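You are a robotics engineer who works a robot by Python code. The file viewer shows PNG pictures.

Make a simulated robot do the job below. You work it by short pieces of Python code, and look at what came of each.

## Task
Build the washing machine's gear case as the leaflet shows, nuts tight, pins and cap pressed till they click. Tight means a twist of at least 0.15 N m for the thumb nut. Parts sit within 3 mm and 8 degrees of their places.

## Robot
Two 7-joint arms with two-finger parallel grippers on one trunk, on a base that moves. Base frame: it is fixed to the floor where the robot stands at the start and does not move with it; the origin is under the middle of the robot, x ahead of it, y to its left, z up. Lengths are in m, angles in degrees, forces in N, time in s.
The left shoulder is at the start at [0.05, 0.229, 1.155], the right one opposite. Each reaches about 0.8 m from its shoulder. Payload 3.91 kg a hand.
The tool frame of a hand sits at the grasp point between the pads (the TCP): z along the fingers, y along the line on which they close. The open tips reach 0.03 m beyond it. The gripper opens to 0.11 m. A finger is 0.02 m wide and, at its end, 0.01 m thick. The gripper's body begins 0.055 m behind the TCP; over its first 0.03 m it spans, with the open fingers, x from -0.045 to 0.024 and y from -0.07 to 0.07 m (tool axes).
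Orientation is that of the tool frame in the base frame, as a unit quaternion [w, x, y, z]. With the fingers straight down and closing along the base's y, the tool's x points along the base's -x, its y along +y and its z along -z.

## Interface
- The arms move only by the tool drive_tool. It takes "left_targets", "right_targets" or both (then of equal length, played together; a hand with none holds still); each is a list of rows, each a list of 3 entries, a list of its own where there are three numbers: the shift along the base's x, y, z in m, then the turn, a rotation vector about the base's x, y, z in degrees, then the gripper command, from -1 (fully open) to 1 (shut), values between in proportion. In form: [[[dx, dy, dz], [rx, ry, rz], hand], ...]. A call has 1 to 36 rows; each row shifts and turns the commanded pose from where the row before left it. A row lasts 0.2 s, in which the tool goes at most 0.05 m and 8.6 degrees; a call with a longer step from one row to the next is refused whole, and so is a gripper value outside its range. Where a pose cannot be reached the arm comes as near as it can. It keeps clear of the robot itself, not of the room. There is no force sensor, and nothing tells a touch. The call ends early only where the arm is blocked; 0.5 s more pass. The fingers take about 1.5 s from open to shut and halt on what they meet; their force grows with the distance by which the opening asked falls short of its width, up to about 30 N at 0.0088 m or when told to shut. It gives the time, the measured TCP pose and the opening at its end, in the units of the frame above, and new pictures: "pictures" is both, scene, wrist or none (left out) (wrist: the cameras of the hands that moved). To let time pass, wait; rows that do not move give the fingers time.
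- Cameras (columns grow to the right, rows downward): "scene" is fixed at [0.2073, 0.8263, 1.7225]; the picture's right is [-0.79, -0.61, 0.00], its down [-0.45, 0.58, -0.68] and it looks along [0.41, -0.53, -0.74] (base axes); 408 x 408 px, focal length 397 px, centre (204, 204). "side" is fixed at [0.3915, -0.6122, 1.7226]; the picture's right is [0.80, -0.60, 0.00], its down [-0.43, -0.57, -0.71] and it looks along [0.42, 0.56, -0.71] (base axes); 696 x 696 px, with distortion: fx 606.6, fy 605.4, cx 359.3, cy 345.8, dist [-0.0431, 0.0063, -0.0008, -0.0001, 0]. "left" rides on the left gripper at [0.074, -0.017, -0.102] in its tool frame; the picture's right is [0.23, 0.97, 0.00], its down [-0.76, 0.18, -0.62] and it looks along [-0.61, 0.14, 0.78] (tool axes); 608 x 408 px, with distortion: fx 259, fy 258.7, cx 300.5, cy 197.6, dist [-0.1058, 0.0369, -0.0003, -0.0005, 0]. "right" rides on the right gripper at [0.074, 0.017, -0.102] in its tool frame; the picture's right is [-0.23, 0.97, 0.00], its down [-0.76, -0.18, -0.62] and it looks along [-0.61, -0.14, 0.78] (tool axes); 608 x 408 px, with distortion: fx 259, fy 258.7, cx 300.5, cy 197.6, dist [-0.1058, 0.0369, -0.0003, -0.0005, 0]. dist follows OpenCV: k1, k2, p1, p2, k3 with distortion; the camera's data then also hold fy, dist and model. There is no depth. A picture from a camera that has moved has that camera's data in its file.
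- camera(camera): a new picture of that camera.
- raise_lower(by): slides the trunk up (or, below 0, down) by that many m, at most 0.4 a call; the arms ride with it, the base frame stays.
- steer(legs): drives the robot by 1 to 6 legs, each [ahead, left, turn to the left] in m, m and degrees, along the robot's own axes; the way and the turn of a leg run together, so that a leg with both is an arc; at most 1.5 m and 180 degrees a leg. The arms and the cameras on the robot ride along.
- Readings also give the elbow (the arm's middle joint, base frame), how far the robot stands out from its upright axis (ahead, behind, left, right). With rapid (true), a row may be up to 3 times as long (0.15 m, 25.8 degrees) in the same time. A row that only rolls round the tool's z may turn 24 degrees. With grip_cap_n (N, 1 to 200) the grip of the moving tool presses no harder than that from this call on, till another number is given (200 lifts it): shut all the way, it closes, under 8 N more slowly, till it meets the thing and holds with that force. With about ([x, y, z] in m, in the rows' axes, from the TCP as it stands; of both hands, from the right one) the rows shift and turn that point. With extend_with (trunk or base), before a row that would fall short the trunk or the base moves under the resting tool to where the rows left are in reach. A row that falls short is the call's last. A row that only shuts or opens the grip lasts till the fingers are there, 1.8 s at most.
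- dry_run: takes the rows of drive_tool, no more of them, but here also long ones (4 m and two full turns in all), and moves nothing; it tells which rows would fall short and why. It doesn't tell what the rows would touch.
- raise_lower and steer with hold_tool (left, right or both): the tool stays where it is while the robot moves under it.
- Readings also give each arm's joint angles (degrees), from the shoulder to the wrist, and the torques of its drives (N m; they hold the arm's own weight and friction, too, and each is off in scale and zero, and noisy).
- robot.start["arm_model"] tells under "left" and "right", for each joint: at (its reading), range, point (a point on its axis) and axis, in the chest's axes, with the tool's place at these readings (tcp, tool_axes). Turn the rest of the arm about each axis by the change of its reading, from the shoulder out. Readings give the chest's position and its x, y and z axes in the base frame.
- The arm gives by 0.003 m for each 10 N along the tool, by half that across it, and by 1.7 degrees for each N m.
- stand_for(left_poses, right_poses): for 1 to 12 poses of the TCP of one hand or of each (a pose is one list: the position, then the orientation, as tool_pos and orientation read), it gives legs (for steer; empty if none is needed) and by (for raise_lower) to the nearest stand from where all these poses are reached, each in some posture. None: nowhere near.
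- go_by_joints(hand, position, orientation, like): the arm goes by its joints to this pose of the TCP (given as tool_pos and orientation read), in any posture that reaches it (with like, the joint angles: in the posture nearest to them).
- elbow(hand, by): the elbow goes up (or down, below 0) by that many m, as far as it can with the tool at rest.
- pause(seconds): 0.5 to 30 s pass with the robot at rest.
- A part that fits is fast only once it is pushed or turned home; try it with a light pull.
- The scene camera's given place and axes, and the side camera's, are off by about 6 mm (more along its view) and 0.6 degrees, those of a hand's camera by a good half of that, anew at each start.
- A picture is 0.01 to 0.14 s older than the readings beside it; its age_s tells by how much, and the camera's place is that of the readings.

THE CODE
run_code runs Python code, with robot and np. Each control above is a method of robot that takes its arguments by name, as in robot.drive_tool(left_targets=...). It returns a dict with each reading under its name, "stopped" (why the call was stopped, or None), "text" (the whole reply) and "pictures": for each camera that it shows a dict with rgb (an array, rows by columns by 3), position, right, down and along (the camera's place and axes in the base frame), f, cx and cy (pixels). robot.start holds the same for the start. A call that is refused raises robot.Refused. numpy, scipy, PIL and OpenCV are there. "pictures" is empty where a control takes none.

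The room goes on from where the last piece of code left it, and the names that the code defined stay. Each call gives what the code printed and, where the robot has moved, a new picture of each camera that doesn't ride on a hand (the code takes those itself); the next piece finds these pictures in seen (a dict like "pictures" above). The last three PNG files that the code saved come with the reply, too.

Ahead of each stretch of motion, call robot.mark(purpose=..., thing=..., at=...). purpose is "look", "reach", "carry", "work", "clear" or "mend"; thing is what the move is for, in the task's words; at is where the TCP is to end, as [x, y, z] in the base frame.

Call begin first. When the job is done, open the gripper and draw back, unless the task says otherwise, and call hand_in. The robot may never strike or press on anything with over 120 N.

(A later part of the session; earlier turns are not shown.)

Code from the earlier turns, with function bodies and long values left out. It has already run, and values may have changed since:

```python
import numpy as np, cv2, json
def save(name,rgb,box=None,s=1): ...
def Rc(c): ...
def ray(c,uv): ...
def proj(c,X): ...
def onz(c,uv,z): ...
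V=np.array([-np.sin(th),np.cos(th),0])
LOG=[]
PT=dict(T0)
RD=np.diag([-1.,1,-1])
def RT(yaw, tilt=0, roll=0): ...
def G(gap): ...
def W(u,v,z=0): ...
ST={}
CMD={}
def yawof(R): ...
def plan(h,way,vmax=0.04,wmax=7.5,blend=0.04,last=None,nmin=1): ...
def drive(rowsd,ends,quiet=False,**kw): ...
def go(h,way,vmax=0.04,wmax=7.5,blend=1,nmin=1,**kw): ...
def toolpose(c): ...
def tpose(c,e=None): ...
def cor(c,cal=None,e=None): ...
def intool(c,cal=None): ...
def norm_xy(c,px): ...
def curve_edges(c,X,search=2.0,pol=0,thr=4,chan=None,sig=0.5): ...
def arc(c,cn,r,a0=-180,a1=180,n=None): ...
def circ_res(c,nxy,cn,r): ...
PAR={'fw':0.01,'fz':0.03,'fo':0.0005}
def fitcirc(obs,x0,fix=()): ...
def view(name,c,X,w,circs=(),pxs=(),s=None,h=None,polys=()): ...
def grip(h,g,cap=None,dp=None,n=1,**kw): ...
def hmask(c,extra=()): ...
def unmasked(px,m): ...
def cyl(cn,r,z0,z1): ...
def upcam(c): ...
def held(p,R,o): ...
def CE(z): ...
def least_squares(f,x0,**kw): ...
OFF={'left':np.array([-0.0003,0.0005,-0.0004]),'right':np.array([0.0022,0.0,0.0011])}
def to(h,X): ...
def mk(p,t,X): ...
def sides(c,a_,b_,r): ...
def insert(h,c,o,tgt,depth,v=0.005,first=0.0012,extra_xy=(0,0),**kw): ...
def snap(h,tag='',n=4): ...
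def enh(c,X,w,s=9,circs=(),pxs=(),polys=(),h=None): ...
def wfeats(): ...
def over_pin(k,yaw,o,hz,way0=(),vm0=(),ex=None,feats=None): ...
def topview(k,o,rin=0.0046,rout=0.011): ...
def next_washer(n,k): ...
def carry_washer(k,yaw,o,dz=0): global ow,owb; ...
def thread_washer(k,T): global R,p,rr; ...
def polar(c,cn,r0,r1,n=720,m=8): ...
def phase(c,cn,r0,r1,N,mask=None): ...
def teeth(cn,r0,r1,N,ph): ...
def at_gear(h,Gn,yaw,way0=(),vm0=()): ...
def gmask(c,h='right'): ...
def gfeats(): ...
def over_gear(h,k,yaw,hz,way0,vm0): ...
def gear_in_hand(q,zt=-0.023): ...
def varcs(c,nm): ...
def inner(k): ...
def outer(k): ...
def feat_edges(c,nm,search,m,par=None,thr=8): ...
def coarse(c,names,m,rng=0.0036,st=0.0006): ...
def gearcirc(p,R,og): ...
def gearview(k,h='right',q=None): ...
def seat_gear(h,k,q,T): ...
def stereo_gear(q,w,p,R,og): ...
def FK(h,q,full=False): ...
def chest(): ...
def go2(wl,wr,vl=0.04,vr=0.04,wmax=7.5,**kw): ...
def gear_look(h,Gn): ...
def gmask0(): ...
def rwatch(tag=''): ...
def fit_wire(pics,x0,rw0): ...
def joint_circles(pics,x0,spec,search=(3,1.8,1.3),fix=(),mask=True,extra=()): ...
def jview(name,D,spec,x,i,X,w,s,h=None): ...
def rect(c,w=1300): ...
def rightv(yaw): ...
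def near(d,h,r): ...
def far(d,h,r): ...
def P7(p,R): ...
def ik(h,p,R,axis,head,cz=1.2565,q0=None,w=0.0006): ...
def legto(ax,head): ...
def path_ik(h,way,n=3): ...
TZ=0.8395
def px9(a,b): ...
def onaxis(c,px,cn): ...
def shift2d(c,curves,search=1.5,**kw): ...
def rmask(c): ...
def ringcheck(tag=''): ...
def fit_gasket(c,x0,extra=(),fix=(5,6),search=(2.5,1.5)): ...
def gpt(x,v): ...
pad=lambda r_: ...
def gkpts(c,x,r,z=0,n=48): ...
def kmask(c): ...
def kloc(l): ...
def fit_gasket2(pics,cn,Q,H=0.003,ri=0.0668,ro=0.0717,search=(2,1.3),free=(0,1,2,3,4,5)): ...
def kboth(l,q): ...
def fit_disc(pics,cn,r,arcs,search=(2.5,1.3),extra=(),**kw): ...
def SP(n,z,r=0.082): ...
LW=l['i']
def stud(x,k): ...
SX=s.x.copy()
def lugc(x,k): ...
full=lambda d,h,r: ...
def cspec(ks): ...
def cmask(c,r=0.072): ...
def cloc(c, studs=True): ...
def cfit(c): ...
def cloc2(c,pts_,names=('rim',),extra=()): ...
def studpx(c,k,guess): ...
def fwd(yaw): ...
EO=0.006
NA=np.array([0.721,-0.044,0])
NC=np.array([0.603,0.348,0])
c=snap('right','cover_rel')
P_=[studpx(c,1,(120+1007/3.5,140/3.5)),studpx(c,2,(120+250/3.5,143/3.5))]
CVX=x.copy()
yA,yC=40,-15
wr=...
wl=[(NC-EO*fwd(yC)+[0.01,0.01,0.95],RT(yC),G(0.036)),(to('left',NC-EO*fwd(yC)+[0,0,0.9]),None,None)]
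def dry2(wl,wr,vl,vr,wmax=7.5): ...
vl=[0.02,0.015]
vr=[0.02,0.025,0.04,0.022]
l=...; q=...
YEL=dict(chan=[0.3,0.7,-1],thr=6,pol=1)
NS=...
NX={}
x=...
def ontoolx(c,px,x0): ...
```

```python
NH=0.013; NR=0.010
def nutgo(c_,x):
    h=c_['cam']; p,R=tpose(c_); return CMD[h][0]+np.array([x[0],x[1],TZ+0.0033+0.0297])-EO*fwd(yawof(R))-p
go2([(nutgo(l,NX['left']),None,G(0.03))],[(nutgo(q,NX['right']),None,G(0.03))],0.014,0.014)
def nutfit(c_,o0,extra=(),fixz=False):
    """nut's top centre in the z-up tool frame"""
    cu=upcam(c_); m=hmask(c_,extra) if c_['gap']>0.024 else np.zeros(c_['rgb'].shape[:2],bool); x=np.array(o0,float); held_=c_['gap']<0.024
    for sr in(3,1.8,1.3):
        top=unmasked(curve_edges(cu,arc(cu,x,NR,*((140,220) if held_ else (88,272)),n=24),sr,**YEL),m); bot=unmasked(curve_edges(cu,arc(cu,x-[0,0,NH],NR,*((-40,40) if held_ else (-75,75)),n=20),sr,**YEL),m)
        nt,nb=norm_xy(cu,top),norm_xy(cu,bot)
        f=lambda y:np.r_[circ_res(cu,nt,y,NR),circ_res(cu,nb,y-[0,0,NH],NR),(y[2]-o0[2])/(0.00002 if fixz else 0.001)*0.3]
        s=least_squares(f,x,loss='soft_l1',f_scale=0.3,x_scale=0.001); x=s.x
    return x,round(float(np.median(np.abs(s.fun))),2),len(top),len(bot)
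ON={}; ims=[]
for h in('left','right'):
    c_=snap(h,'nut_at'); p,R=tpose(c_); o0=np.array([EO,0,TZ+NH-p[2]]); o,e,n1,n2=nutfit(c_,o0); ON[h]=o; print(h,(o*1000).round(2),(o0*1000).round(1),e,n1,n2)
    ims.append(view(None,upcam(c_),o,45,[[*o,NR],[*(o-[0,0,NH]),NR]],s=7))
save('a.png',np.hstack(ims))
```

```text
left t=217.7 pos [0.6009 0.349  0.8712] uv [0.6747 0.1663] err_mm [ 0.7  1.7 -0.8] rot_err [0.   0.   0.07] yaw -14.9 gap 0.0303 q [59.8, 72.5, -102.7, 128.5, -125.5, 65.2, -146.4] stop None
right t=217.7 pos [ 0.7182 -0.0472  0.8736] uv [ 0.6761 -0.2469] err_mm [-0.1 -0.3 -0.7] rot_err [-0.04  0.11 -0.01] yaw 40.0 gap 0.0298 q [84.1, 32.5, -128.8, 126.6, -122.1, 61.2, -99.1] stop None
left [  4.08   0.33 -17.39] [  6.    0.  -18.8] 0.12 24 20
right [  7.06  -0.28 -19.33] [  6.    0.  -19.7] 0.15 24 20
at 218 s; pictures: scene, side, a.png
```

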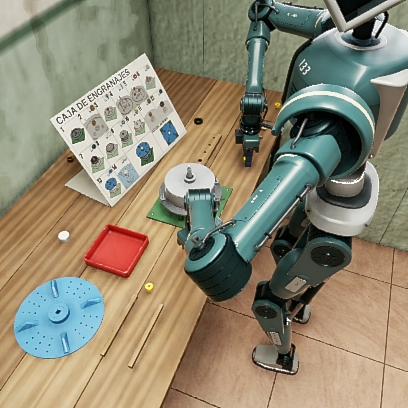

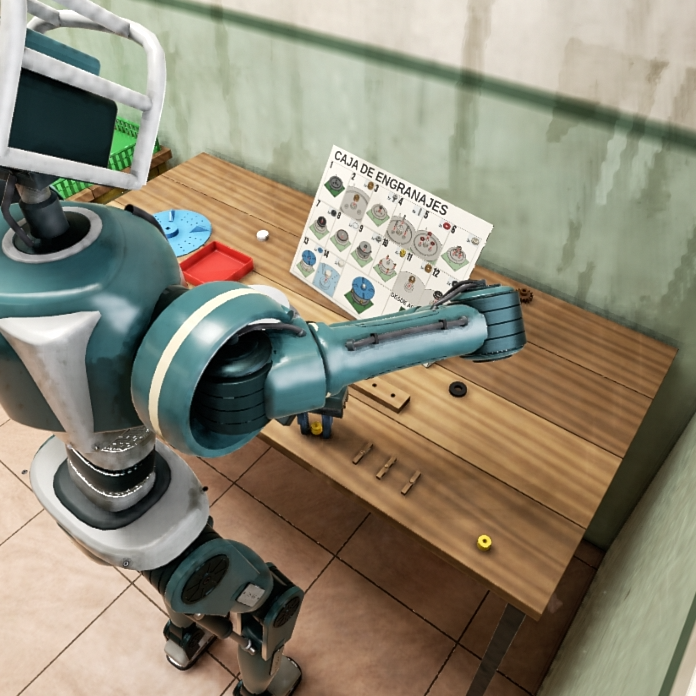

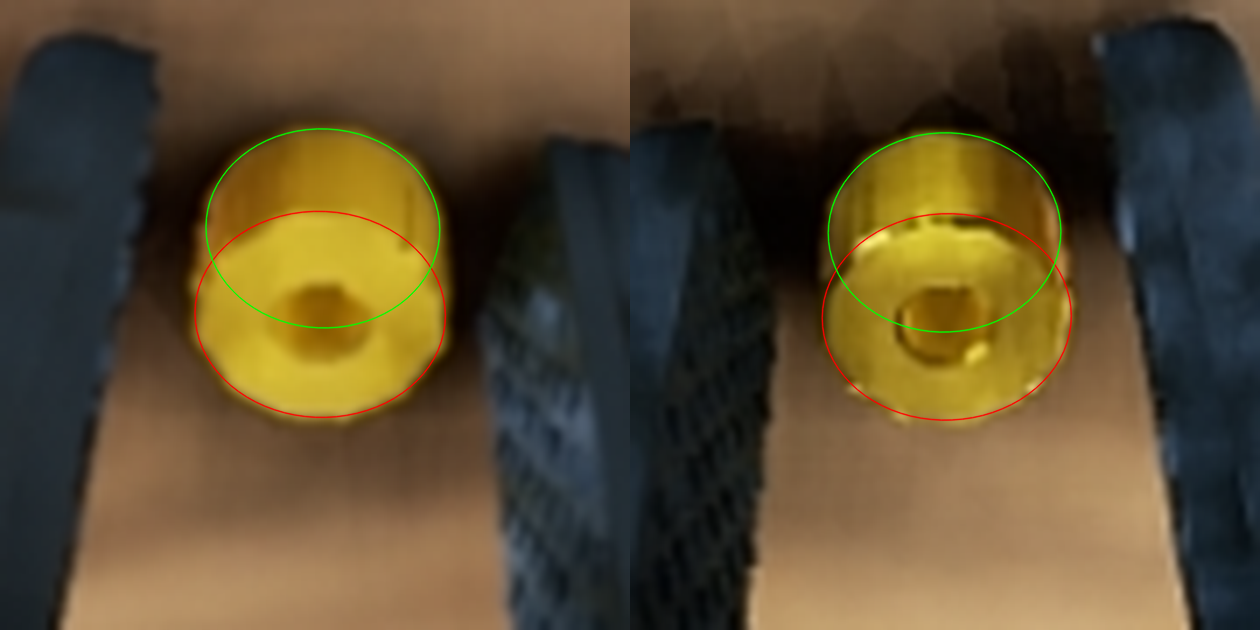

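```python
NH=0.014; NR=0.0099
rows={};ends={}
for h,i in(('left',-2),('right',-1)):
    c_=LOG[i]; p,R=tpose(c_); o,e,n1,n2=nutfit(c_,np.array([ON[h][0],ON[h][1],TZ+NH-p[2]]),fixz=True); ON[h]=o; print(h,(o*1000).round(2),e)
    d=CMD[h][1]@RD@np.array([o[0]-EO,o[1],0]); rows[h]=[[[float(a_) for a_ in d],[0,0,0],CMD[h][2]],[[0,0,0],[0,0,0],1]]; ends[h]=[CMD[h][0]+d,CMD[h][1],1]
drive(rows,ends,grip_cap_n=20)
ims=[]
for h in('left','right'):
    c_=snap(h,'nut_grip'); o,e,n1,n2=nutfit(c_,np.array([EO,0,ON[h][2]]),fixz=True); ON[h]=o; print(h,(o*1000).round(2),e,n1,n2)
    ims.append(view(None,upcam(c_),o,45,[[*o,NR],[*(o-[0,0,NH]),NR]],s=7))
save('a.png',np.hstack(ims))
```

```text
left [  4.59   0.42 -17.77] 0.21
right [  6.98  -0.26 -18.74] 0.31
left t=218.8 pos [0.5989 0.3494 0.8697] uv [0.6729 0.1673] err_mm [-0.   1.3 -2.3] rot_err [ 0.    0.   -0.06] yaw -15.1 gap 0.0178 q [59.7, 72.9, -102.8, 128.8, -125.7, 65.0, -146.6] stop None
right t=218.8 pos [ 0.7189 -0.0476  0.8737] uv [ 0.6766 -0.2475] err_mm [-0.3 -1.1 -0.6] rot_err [-0.11 -0.04  0.24] yaw 40.2 gap 0.0177 q [84.3, 32.6, -128.7, 126.4, -121.7, 61.0, -99.7] stop None
left [  6.94   0.48 -17.78] 0.16 24 20
right [  4.26  -0.48 -18.75] 0.47 24 20
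at 219 s; pictures: scene, side, a.png
```

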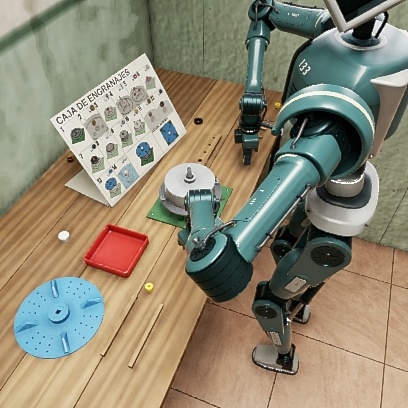

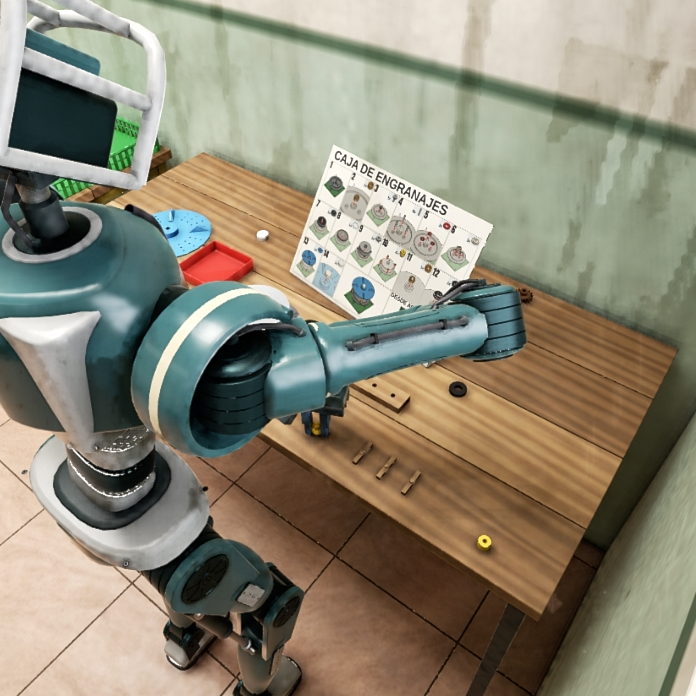

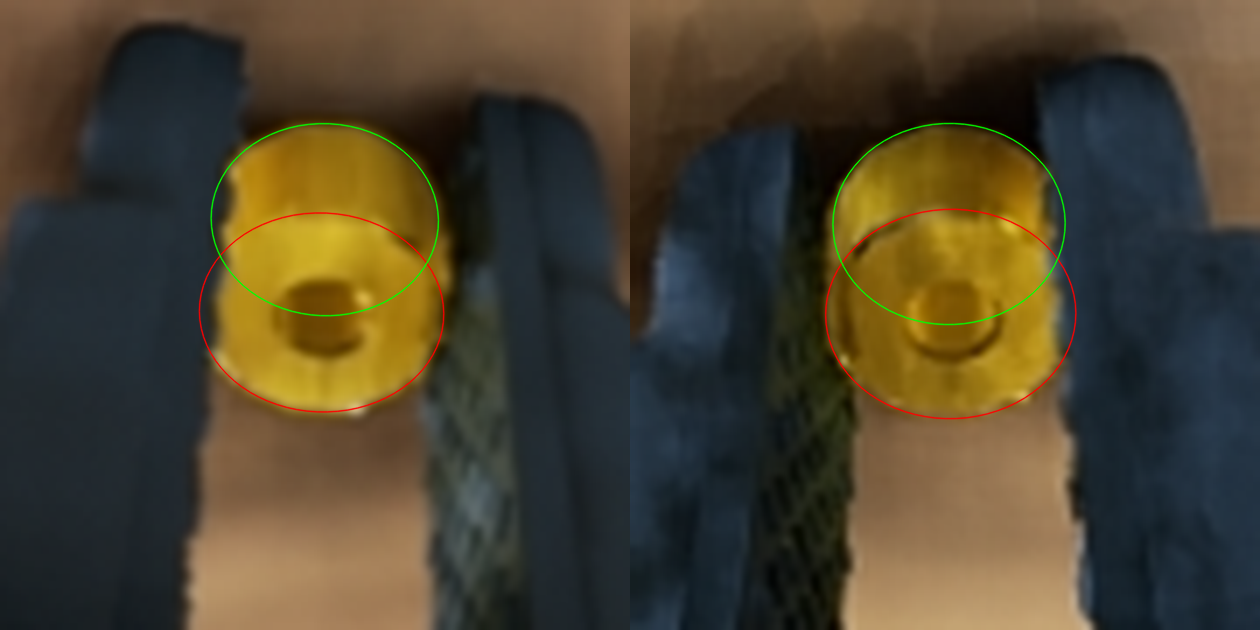

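```python
KS={'bl':0,'fl':1,'fr':2,'br':3}
def SC(n,z=0.917): return np.array(stud([SX[0],SX[1],z],KS[n]))
def YIN(n): return (61.6+90*KS[n]+180+180)%360-180
print({n:YIN(n) for n in KS})
ON['left'][1]=0.0002; ON['right'][1]=-0.0002
def nb(h): return ON[h]-[0,0,NH]
y0=YIN('fl')+20; R0=RT(y0)
tg=SC('fl',0.917+0.018)-0.002*fwd(YIN('fl')); pT=tg-R0@RD@nb('left')
OFF['left']=np.array([0.0003,0.001,-0.0005])
wl=[(CMD['left'][0]+[0.005,-0.005,0.05],None,None),(to('left',pT)+[-0.015,0.012,0.008],R0,None),(to('left',pT),None,None)]
pW=W(0.735,-0.145,0.985)
wr=[(CMD['right'][0]+[0,0.005,0.05],None,None),(pW,RT(38),None)]
vl=[0.025,0.03,0.012]; vr=[0.025,0.03]
if dry2(wl,wr,vl,vr):
    mk('carry','thumb nut',pT-[0,0,0.03]); go2(wl,wr,vl,vr)
    l=snap('left','nut_over'); q=snap('right','watch'); RW=q['i']
    save('a.png',l['rgb'],box=(120,20,480,280),s=3.5); save('b.png',q['rgb'],box=(300,0,608,280),s=3.5)
```

```text
{'bl': -118.39999999999998, 'fl': -28.399999999999977, 'fr': 61.60000000000002, 'br': 151.60000000000002}
9 8 every row is in reach
left t=221.0 pos [0.6691 0.2496 0.9656] uv [0.7123 0.0518] err_mm [ 0.8 -0.  -1.7] rot_err [ 0.22 -0.13 -0.09] yaw -8.5 gap 0.0177 q [71.7, 52.0, -93.5, 132.2, -110.6, 84.6, -123.6] stop None
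right t=221.0 pos [0.747  0.0688 0.982 ] uv [ 0.7363 -0.1436] err_mm [ 0.8  1.7 -3. ] rot_err [-0.25  0.03  0.07] yaw 38.1 gap 0.0177 q [94.6, 18.1, -111.1, 116.1, -94.7, 70.7, -103.4] stop None
at 221 s; pictures: scene, side, a.png, b.png
```

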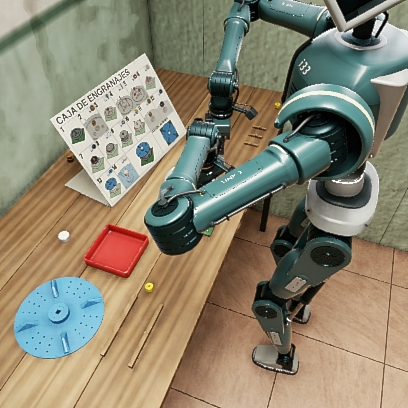

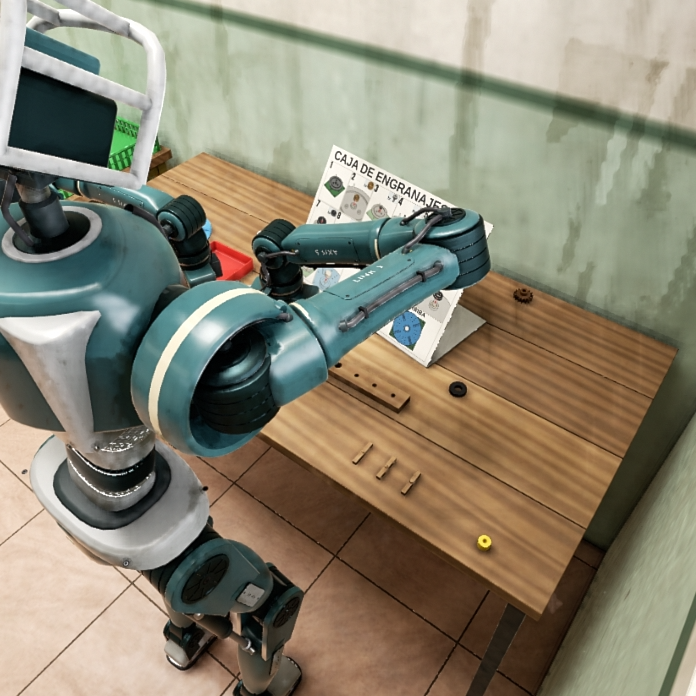

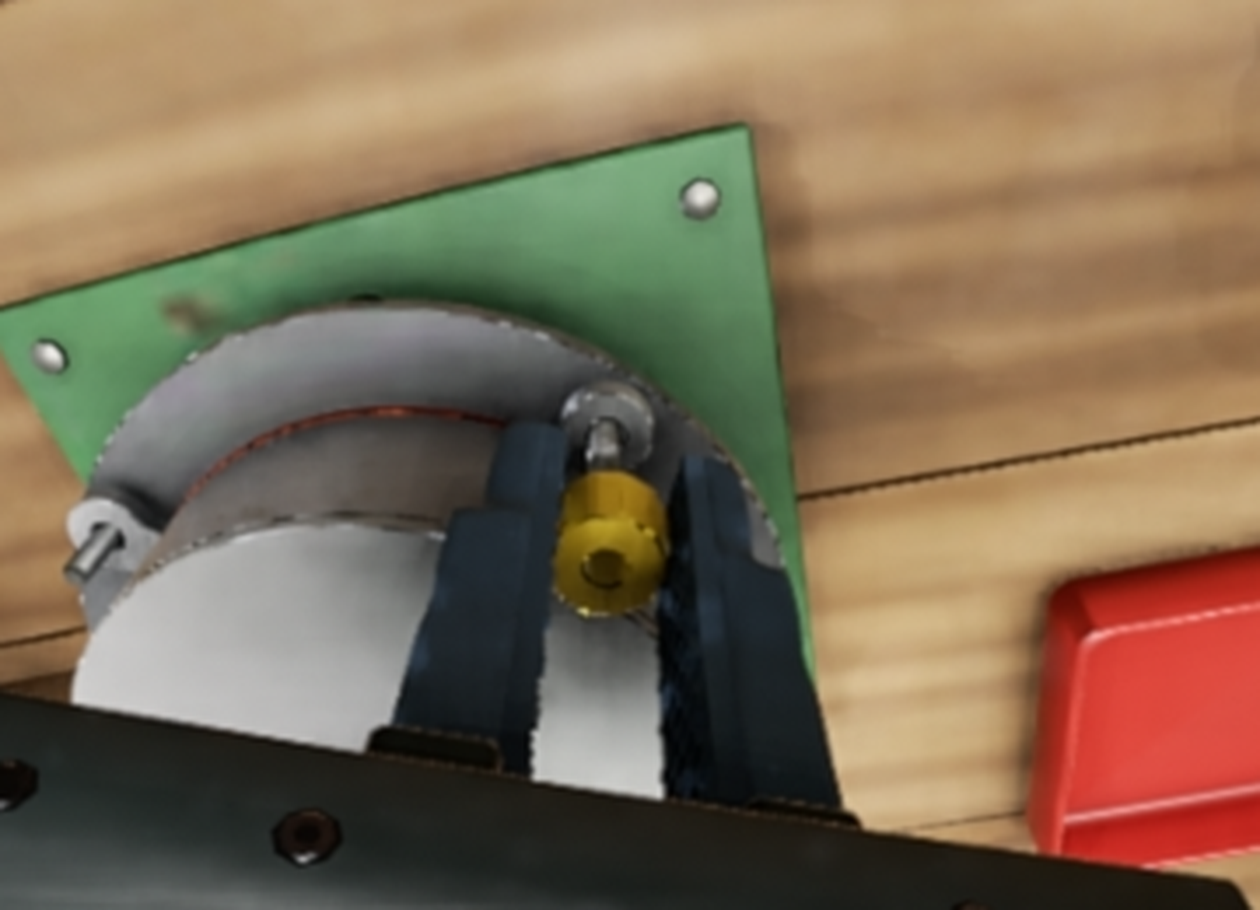

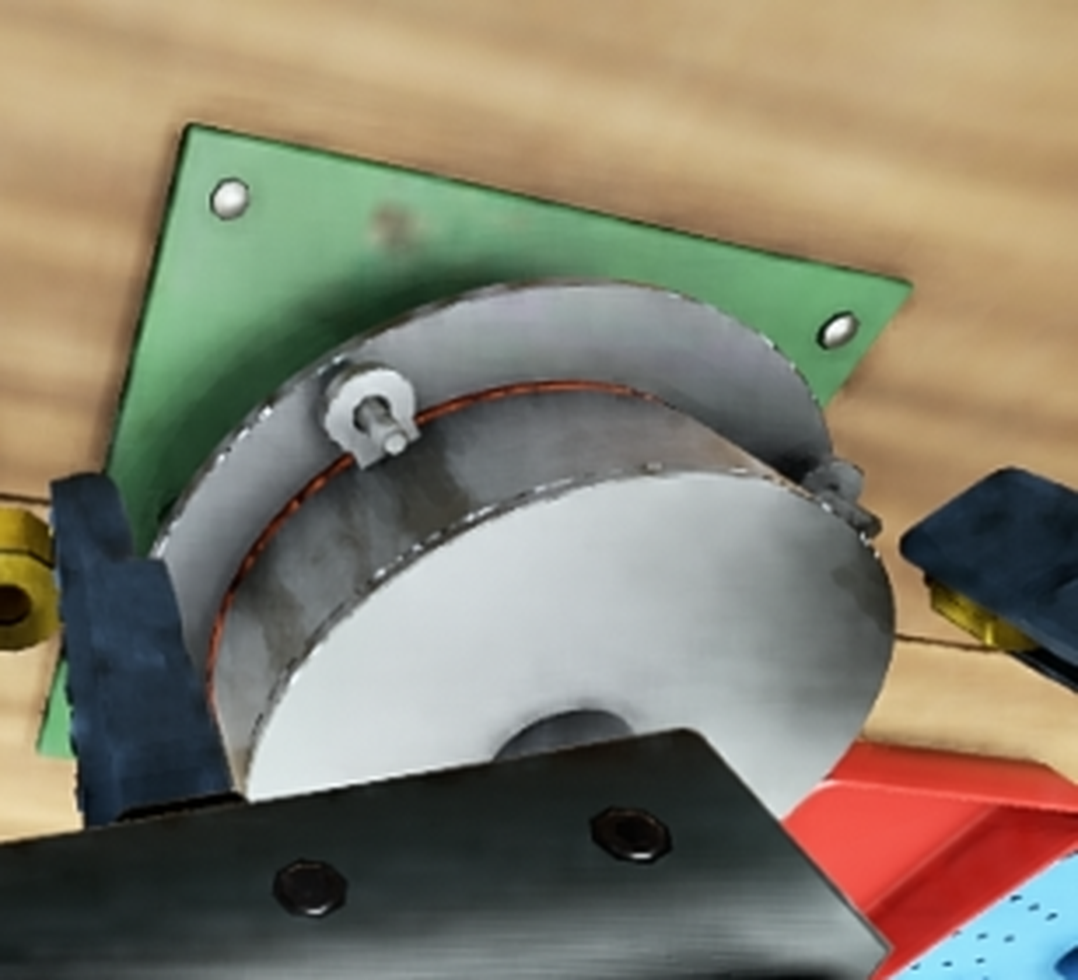

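```python
GRN=dict(chan=[-0.5,1,-0.5],thr=7)
ids=[c_['i'] for c_ in LOG if c_['cam'] in('left','right') and 'e' in c_ and c_.get('tag') not in('','watchE','ring_check','watch','gasket_rel') and c_['i']<=136]
def plate_hides(c,X):
    o=np.array(c['position']); t=(0.887-o[2])/(X[...,2]-o[2]); Y=o+(X-o)*t[...,None]; return np.linalg.norm(Y[...,:2]-CE(0)[:2],axis=-1)<0.098
def inview(c,X,lim=58):
    d=X-c['position']; ok=np.degrees(np.arccos((d@c['along'])/np.linalg.norm(d,axis=-1)))<lim; u_=proj(c,X); return ok&(u_[...,0]>8)&(u_[...,0]<600)&(u_[...,1]>8)&(u_[...,1]<400)
SCR={}
for n in('fl','fr','bl','br'):
    x=np.r_[PT['scr_'+n],0.0045]
    for sr in(3,1.5):
        obs=[]
        for i in ids:
            c_=cor(LOG[i])
            if not inview(c_,x[:3]) or plate_hides(c_,x[:3]): continue
            px=unmasked(curve_edges(c_,arc(c_,x[:3],x[3],n=16),sr,pol=-1,**GRN),hmask(LOG[i]))
            if len(px)>=13: obs.append((c_,px))
        if len(obs)>2: x,e=fitcirc(obs,x)
    SCR[n]=x; print(n,len(obs),x.round(4),round(e,2),np.round(np.hypot(*(x[:2]-CE(0)[:2])),4),np.degrees(np.arctan2(*(x[:2]-CE(0)[:2])[::-1])).round(2))
```

```text
fl 13 [0.6427 0.2673 0.8493 0.0045] 0.32 0.1212 151.69
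fr 18 [0.6914 0.1036 0.849  0.0046] 0.38 0.1211 -118.62
bl 10 [0.8075 0.317  0.8481 0.0045] 0.21 0.1219 61.52
br 14 [0.8561 0.1521 0.8481 0.0046] 0.27 0.1214 -28.42
at 221 s; pictures: none, as the robot has not moved
```

```python
def scr(x,k): a_=np.radians(61.6+90*k)+x[1]*10; return np.array([PAR['cx']+x[0]*np.cos(a_),PAR['cy']+x[0]*np.sin(a_),x[2]])
def gedge(x,k,n=40):
    a_=np.radians(16.6+90*k)+x[1]*10; nn=np.array([np.cos(a_),np.sin(a_),0]); t=np.array([-nn[1],nn[0],0])
    return CE(x[5])+nn*x[4]+np.linspace(-0.088,0.088,n)[:,None]*t,nn
def line_res(c,nxy,X):
    n=Rc(c)@np.cross(X[0]-c['position'],X[-1]-c['position']); return (nxy@n[:2]+n[2])/np.hypot(*n[:2])*c['f']
def cover_hides(c,X):
    o=np.array(c['position']); out=np.zeros(X.shape[:-1],bool)
    for z in(0.895,0.91,0.925,0.94): Y=o+(X-o)*((z-o[2])/(X[...,2]-o[2]))[...,None]; out|=np.linalg.norm(Y[...,:2]-CE(0)[:2],axis=-1)<0.076
    return out
def gobs(c_,c,x,sr,m,cover=False):
    D=[]
    for k in range(4):
        X=scr(x,k)
        if inview(c,X) and not plate_hides(c,X) and not(cover and cover_hides(c,X)):
            px=unmasked(curve_edges(c,arc(c,X,x[3],n=16),sr,pol=-1,**GRN),m)
            if len(px)>=13: D.append(('s',k,px,norm_xy(c,px)))
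        X,nn=gedge(x,k); ok=inview(c,X)&~plate_hides(c,X)
        if cover: ok&=~cover_hides(c,X)
        if (c['position']-X[0])@nn<0.0 and ok.sum()>5:      # only edges whose side face is turned away
            px=unmasked(curve_edges(c,X[ok],sr,pol=1,**GRN),m)
            if len(px)>5: D.append(('e',k,px,norm_xy(c,px)))
        elif ok.sum()>5:
            X=X-[0,0,x[6]]; px=unmasked(curve_edges(c,X[ok],sr,pol=1,**GRN),m)
            if len(px)>5: D.append(('b',k,px,norm_xy(c,px)))
    return D
def gres(c,x,D): return [(circ_res(c,n,scr(x,k),x[3]) if t=='s' else line_res(c,n,gedge(x,k,2)[0]-[0,0,x[6]*(t=='b')]))*min(1,np.sqrt(10/len(n))) for t,k,px,n in D]
GX=np.array([0.1214,0,0.8486,0.0045,0.0965,0.8475,0.008])
for sr in(3,1.5):
    AD=[(cor(LOG[i]),gobs(LOG[i],cor(LOG[i]),GX,sr,hmask(LOG[i]))) for i in ids]
    s=least_squares(lambda x:np.concatenate([r_ for c_,D in AD for r_ in gres(c_,x,D)]),GX,loss='soft_l1',f_scale=0.3,x_scale=0.001); GX=s.x
    print(GX.round(5),np.median(np.abs(s.fun)),{t:sum(1 for c_,D in AD for d in D if d[0]==t) for t in 'seb'})
def nloc(c,extra=(),pts_=(),quiet=False):
    m=hmask(c,extra); e=np.zeros(6)
    for sr in(3.5,2,1.4):
        c2=cor(c,e=e); D=gobs(c,c2,GX,sr,m,True)
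        def f(e):
            c2=cor(c,e=e); return np.concatenate([r_/0.3 for r_ in gres(c2,GX,D)]+[(proj(c2,np.array(X))-u_)/0.15 for X,u_ in pts_]+[e[:3]/0.0012,e[3:]/0.0012])
        s=least_squares(f,e,x_scale=0.001,loss='soft_l1'); e=s.x
    c['e']=e; p,R=tpose(c); sg=np.sqrt(np.diag(np.linalg.inv(s.jac.T@s.jac)))
    if not quiet: print('  nloc e',(e[:3]*1000).round(1),np.degrees(e[3:]).round(2),'pose-cmd',((p-c['cp'])*1000).round(1),'sig',(sg[:3]*1000).round(2),[f'{d[0]}{d[1]}:{len(d[2])}/{np.median(r_):.2f}' for d,r_ in zip(D,gres(cor(c),GX,D))])
    return p,R,[d[2] for d in D]
p,R,pxs=nloc(l); o,e,n1,n2=nutfit(l,ON['left'],fixz=True); print(o,e,'off',((held(p,R,nb('left'))-SC('fl'))*1000).round(2))
view('a.png',cor(l),SC('fl',0.9)+0.02*V*-1,125,[[*SC('fl'),0.0025],[*SC('fl',0.9008),0.0025],[*SC('fr'),0.0025],[*CE(0.892),0.0912],[*held(p,R,nb('left')),NR],[CVX[0],CVX[1],CVX[4],0.0711]],pxs,s=5)
```

```text
[ 0.1215 -0.0001  0.8482  0.0046  0.0997  0.8462  0.002 ] 0.14472421594773233 {'s': 55, 'e': 38, 'b': 17}
[ 0.1215 -0.0001  0.8482  0.0046  0.0997  0.8464  0.0026] 0.14079830958138576 {'s': 55, 'e': 90, 'b': 19}
  nloc e [0.7 0.1 1. ] [ 0.01  0.01 -0.04] pose-cmd [ 1.4  0.5 -0.9] sig [0.15 0.17 0.21] ['s1:16/-0.08', 'e1:22/0.03', 's2:16/0.10', 'b2:40/-0.03', 'e3:8/-0.01']
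[ 0.007   0.0006 -0.0178] 0.13 off [-0.62  0.58 17.64]
at 221 s; pictures: a.png
```

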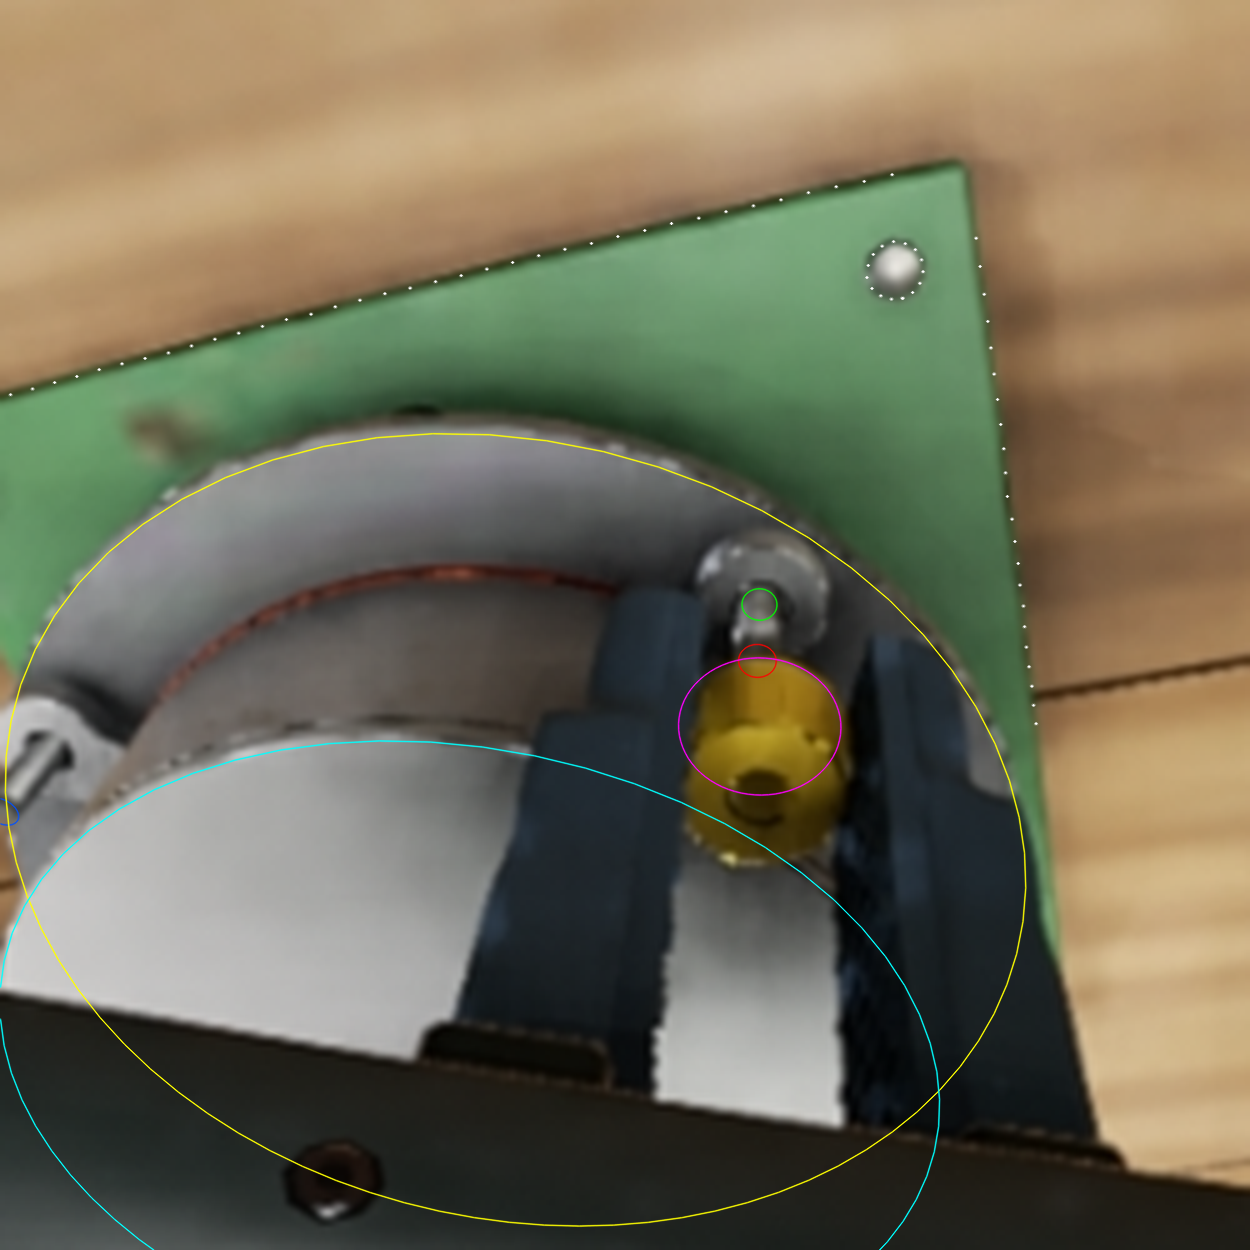

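```python
cc=cor(l); ims=[]
for n in('fl','fr'):
    ims.append(enh(cc,SC(n,0.91),20,s=14,circs=[[*SC(n),0.0025],[*SC(n,0.9008),0.0025]],polys=sides(cc,SC(n,0.9),SC(n),0.0025)))
nloc(q); cq=cor(q); ims.append(enh(cq,SC('fr',0.91),20,s=14,circs=[[*SC('fr'),0.0025],[*SC('fr',0.9008),0.0025]],polys=sides(cq,SC('fr',0.9),SC('fr'),0.0025)))
h_=min(i.shape[0] for i in ims); save('a.png',np.hstack([i[:h_] for i in ims]))
for c_ in LOG[-8:-2]:
    try: print(c_['tag'],c_['cam']); p_,R_,_=nloc(c_); print('   tool z',p_[2])
    except Exception as ex: print('   ',ex)
```

```text
nloc e [ 0.1 -0.3 -0. ] [-0.05 -0.    0.1 ] pose-cmd [ 0.9  1.9 -2.7] sig [0.19 0.2  0.46] ['s1:16/0.25', 's2:16/-0.17', 'b2:40/0.00', 'b3:22/-0.15']
nut_pre left
  nloc e [-0.   1.5 -0.1] [ 0.01  0.   -0.01] pose-cmd [-0.5  2.8  0.3] sig [0.63 0.52 0.82] ['s1:15/0.18', 'b2:20/-0.04']
   tool z 0.8998386396775179
nut_pre right
  nloc e [-1.3 -0.3 -0.5] [ 0.  0. -0.] pose-cmd [ 0.1 -0.1 -2.3] sig [0.79 1.23 1.28] ['b2:24/-0.01']
   tool z 0.8977491725189505
nut_at left
  nloc e [-0.5 -0.1 -0.3] [ 0.  0. -0.] pose-cmd [ 0.7  0.9 -1.1] sig [0.74 1.18 1.1 ] ['b2:10/-0.03']
   tool z 0.8709820425442036
nut_at right
  nloc e [-1.3 -0.3 -0.6] [-0.01  0.    0.01] pose-cmd [-1.  -0.5 -2.7] sig [0.92 1.23 1.34] ['b2:13/-0.01']
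   tool z 0.8716027731065945
nut_grip left
  nloc e [0.1 0.  0.1] [-0.   -0.    0.01] pose-cmd [-0.1  1.  -1.3] sig [0.71 1.17 1.03] ['b2:10/0.01']
   tool z 0.8707170025014164
nut_grip right
  nloc e [-0.3 -0.1 -0.2] [-0.  0.  0.] pose-cmd [ 0.4 -0.9 -1. ] sig [0.71 1.17 1.07] ['b2:14/-0.01']
   tool z 0.8732338410295676
at 221 s; pictures: a.png
```

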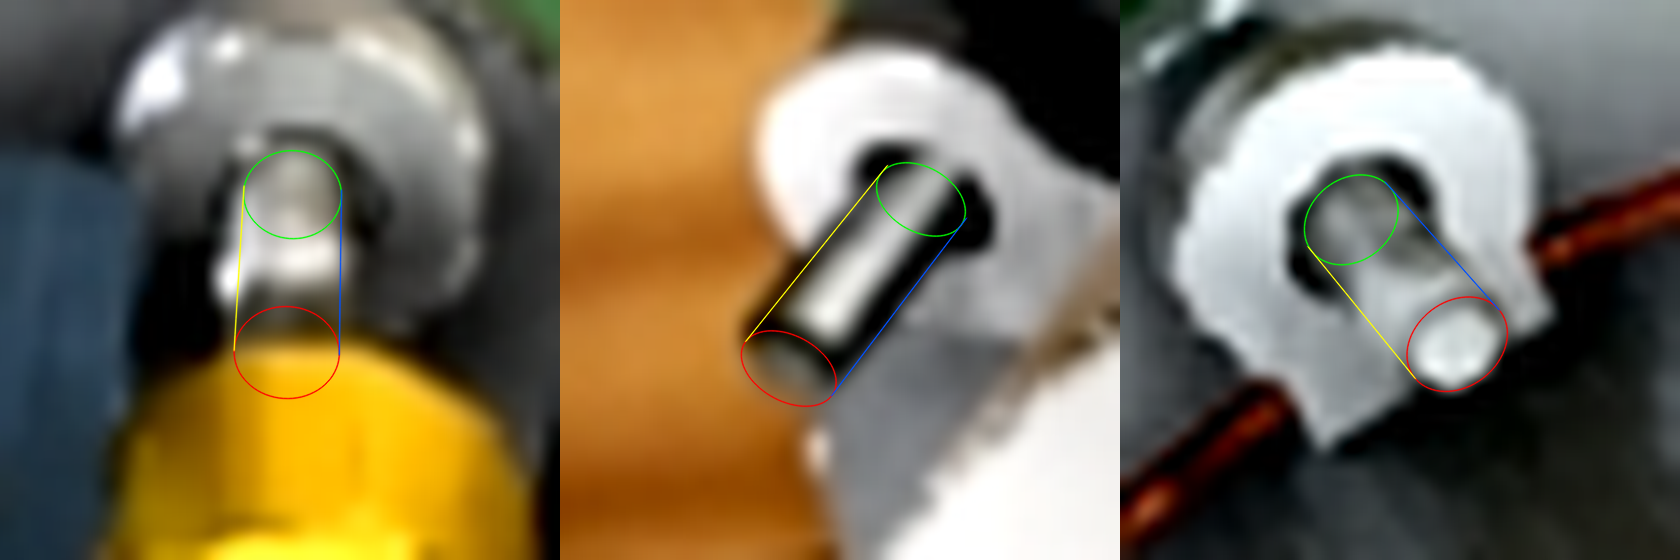

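```python
ON['left']=np.array([0.0068,0.0005,-0.0175])
def nmask(c):
    p_,R_=toolpose(c); o=held(p_,R_,ON[c['cam']]); return [cyl(o,0.012,o[2]-0.015,o[2])]
def nsnap(h,n,tag='',show=None,fit=True):
    c=snap(h,tag); p,R,pxs=nloc(c,nmask(c),quiet=True); OFF[h]=p-c['cp']
    o=ON[h]; s_=''
    if fit:
        o2,e,n1,n2=nutfit(c,ON[h],fixz=True); s_=f'in hand {(o2*1000).round(2)} {e}'
    print(h,'nut bottom off stud top',((held(p,R,nb(h))-SC(n))*1000).round(2),'pose-cmd',(OFF[h]*1000).round(1),'yaw',round(yawof(R)-YIN(n),1),'gap',ST[h+'_finger_gap'],s_,'tq',ST[h+'_joint torques'],'t',ST['time_s'])
    if show: view(show,cor(c),SC(n,0.912),45,[[*held(p,R,nb(h)),NR],[*held(p,R,ON[h]),NR],[*SC(n),0.0027]],s=9)
    return c
p,R=tpose(l); go('left',[(CMD['left'][0]+SC('fl',0.9192)-held(p,R,nb('left')),None,None)],vmax=0.007,quiet=True)
l=nsnap('left','fl','nut_low','a.png')
```

```text
left nut bottom off stud top [-0.27  0.06  2.37] pose-cmd [ 1.1  0.6 -0.7] yaw 19.8 gap 0.0177 in hand [  6.81   0.64 -17.5 ] 0.13 tq [9.55, 1.85, 5.24, 1.58, -0.13, 0.02, 0.03] t 222.1
at 222 s; pictures: scene, side, a.png
```

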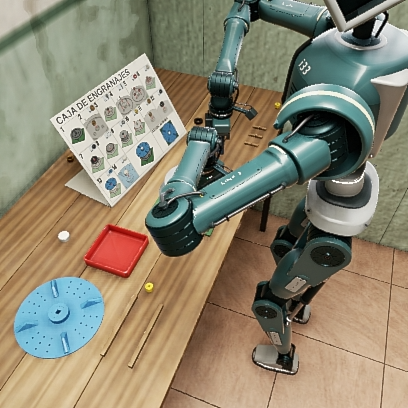

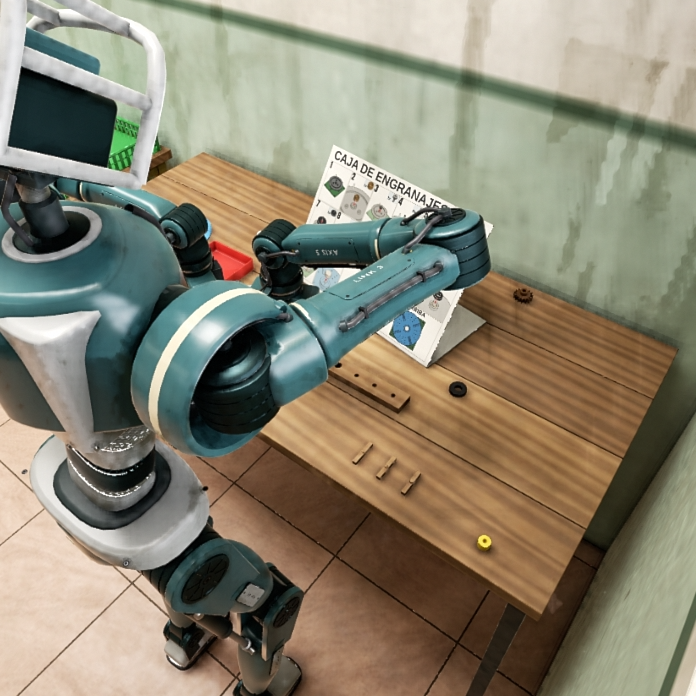

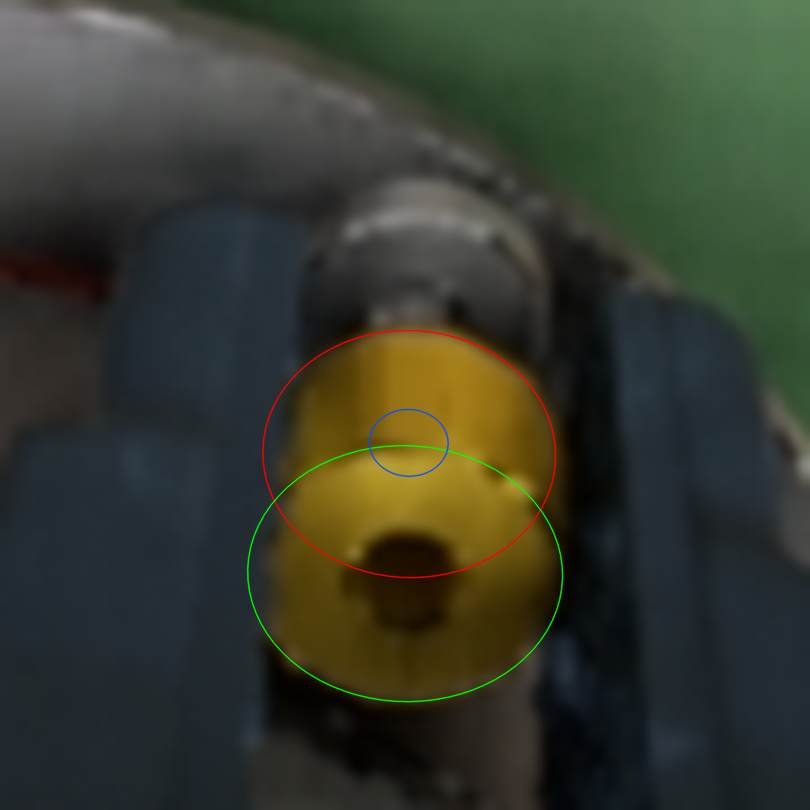

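```python
insert('left',l,nb('left'),SC('fl',0.9194),0.0054,v=0.0025,first=0.0008,quiet=True)
l=nsnap('left','fl','nut_on','a.png')
```

```text
left nut bottom off stud top [-0.73 -0.3   0.31] pose-cmd [0.3 0.3 2.6] yaw 19.8 gap 0.0177 in hand [  6.78   0.58 -17.5 ] 0.14 tq [7.83, 1.61, 4.03, -0.13, -0.42, -0.24, -0.01] t 223.0
at 223 s; pictures: scene, side, a.png
```

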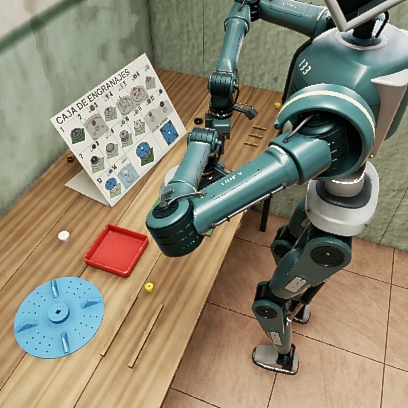

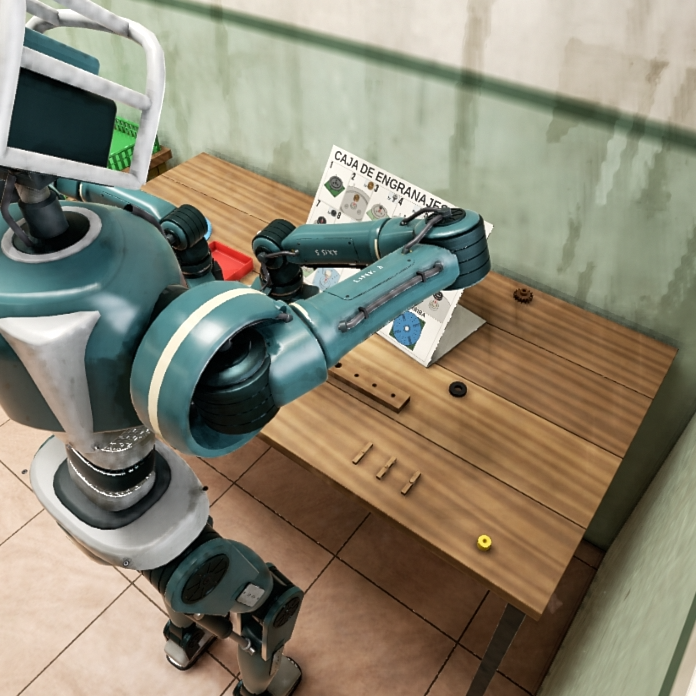

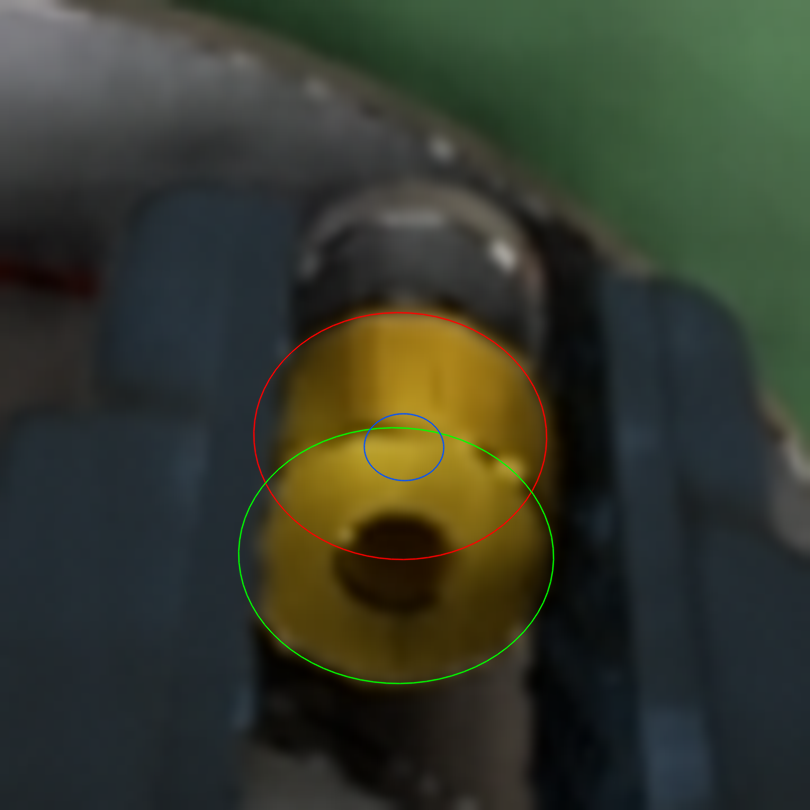

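```python
def step(h,ds,g=None,**kw):
    g=CMD[h][2] if g is None else g
    rows=[[[float(a_) for a_ in d],[0,0,0],g] for d in ds]
    return drive({h:rows},{h:[CMD[h][0]+np.sum(ds,0),CMD[h][1],g]},quiet=True,**kw)
step('left',[[0.0002,0.0001,0.0022],[0.0006,0.0002,0]])
l=nsnap('left','fl','nut_on2','a.png')
```

```text
left nut bottom off stud top [-0.2  -0.19  0.37] pose-cmd [0.1 0.1 0.5] yaw 19.8 gap 0.0177 in hand [  6.81   0.66 -17.5 ] 0.16 tq [9.27, 1.28, 4.8, 0.68, -0.23, 0.06, 0.01] t 223.7
at 224 s; pictures: scene, side, a.png
```

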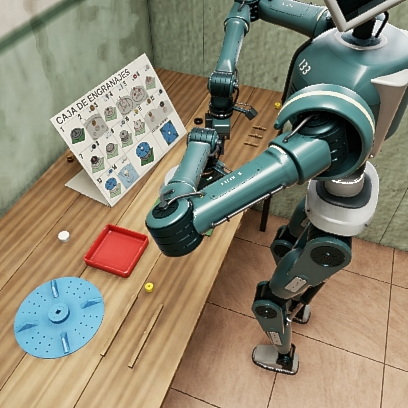

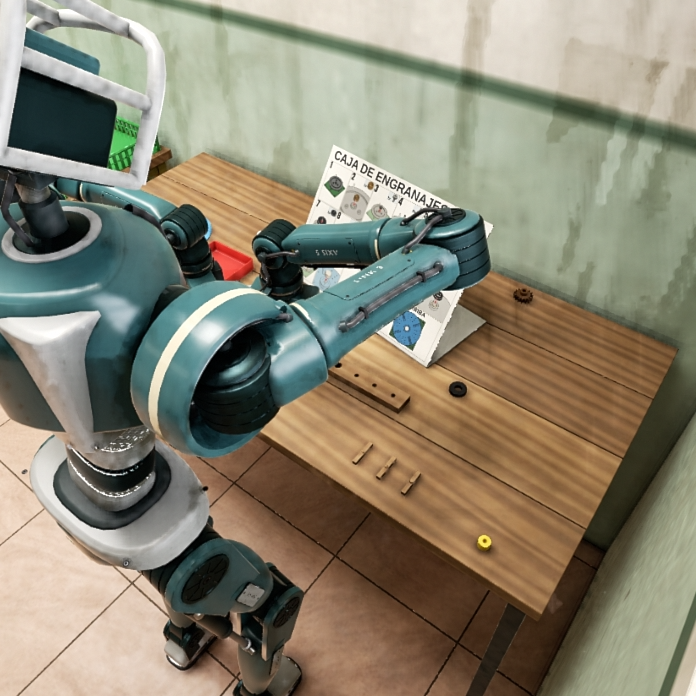

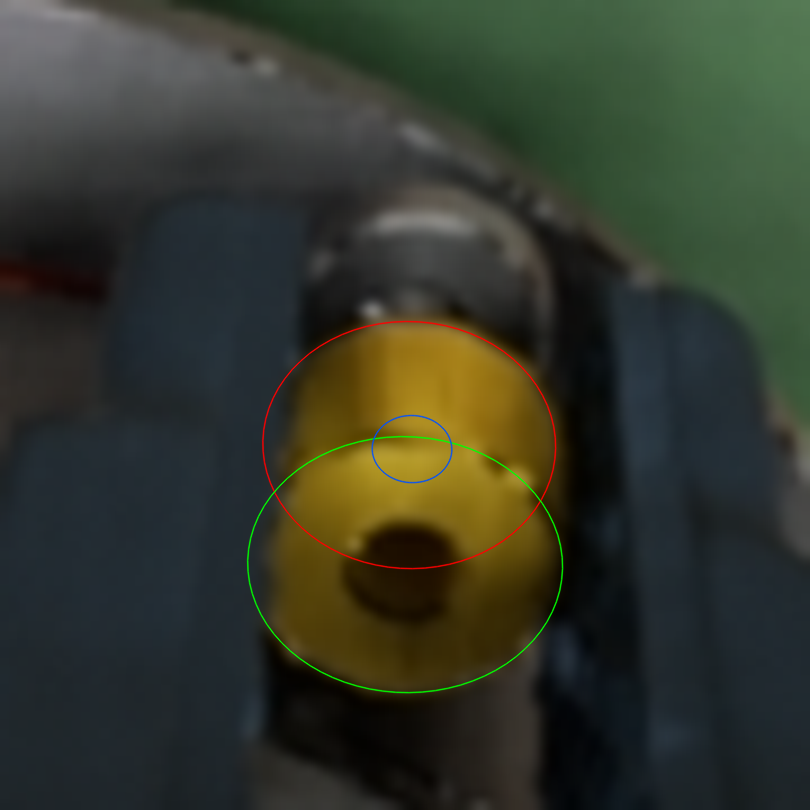

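```python
q=rwatch(); p,R=tpose(l); cq=cor(q)
circs=[[*held(p,R,nb('left')),NR],[*held(p,R,ON['left']),NR],[*SC('fl'),0.0027]]
save('a.png',np.hstack([enh(cq,SC('fl',0.92),28,s=12),enh(cq,SC('fl',0.92),28,s=12,circs=circs)]))
ims=[enh(upcam(c_),ON['left']-[0,0,0.007],32,s=10) for c_ in(LOG[q['i']-8],LOG[q['i']-6],l)]; print([(c_['tag'],c_['cam']) for c_ in LOG[-12:]])
ims=[enh(upcam(c_),ON['left']-[0,0,0.007],30,s=9) for c_ in LOG[-12:] if c_['cam']=='left' and c_['tag'] in('nut_at','nut_grip','nut_over')]
save('b.png',np.hstack(ims))
```

```text
[('nut_pre', 'left'), ('nut_pre', 'right'), ('nut_at', 'left'), ('nut_at', 'right'), ('nut_grip', 'left'), ('nut_grip', 'right'), ('nut_over', 'left'), ('watch', 'right'), ('nut_low', 'left'), ('nut_on', 'left'), ('nut_on2', 'left'), ('', 'right')]
at 224 s; pictures: a.png, b.png
```

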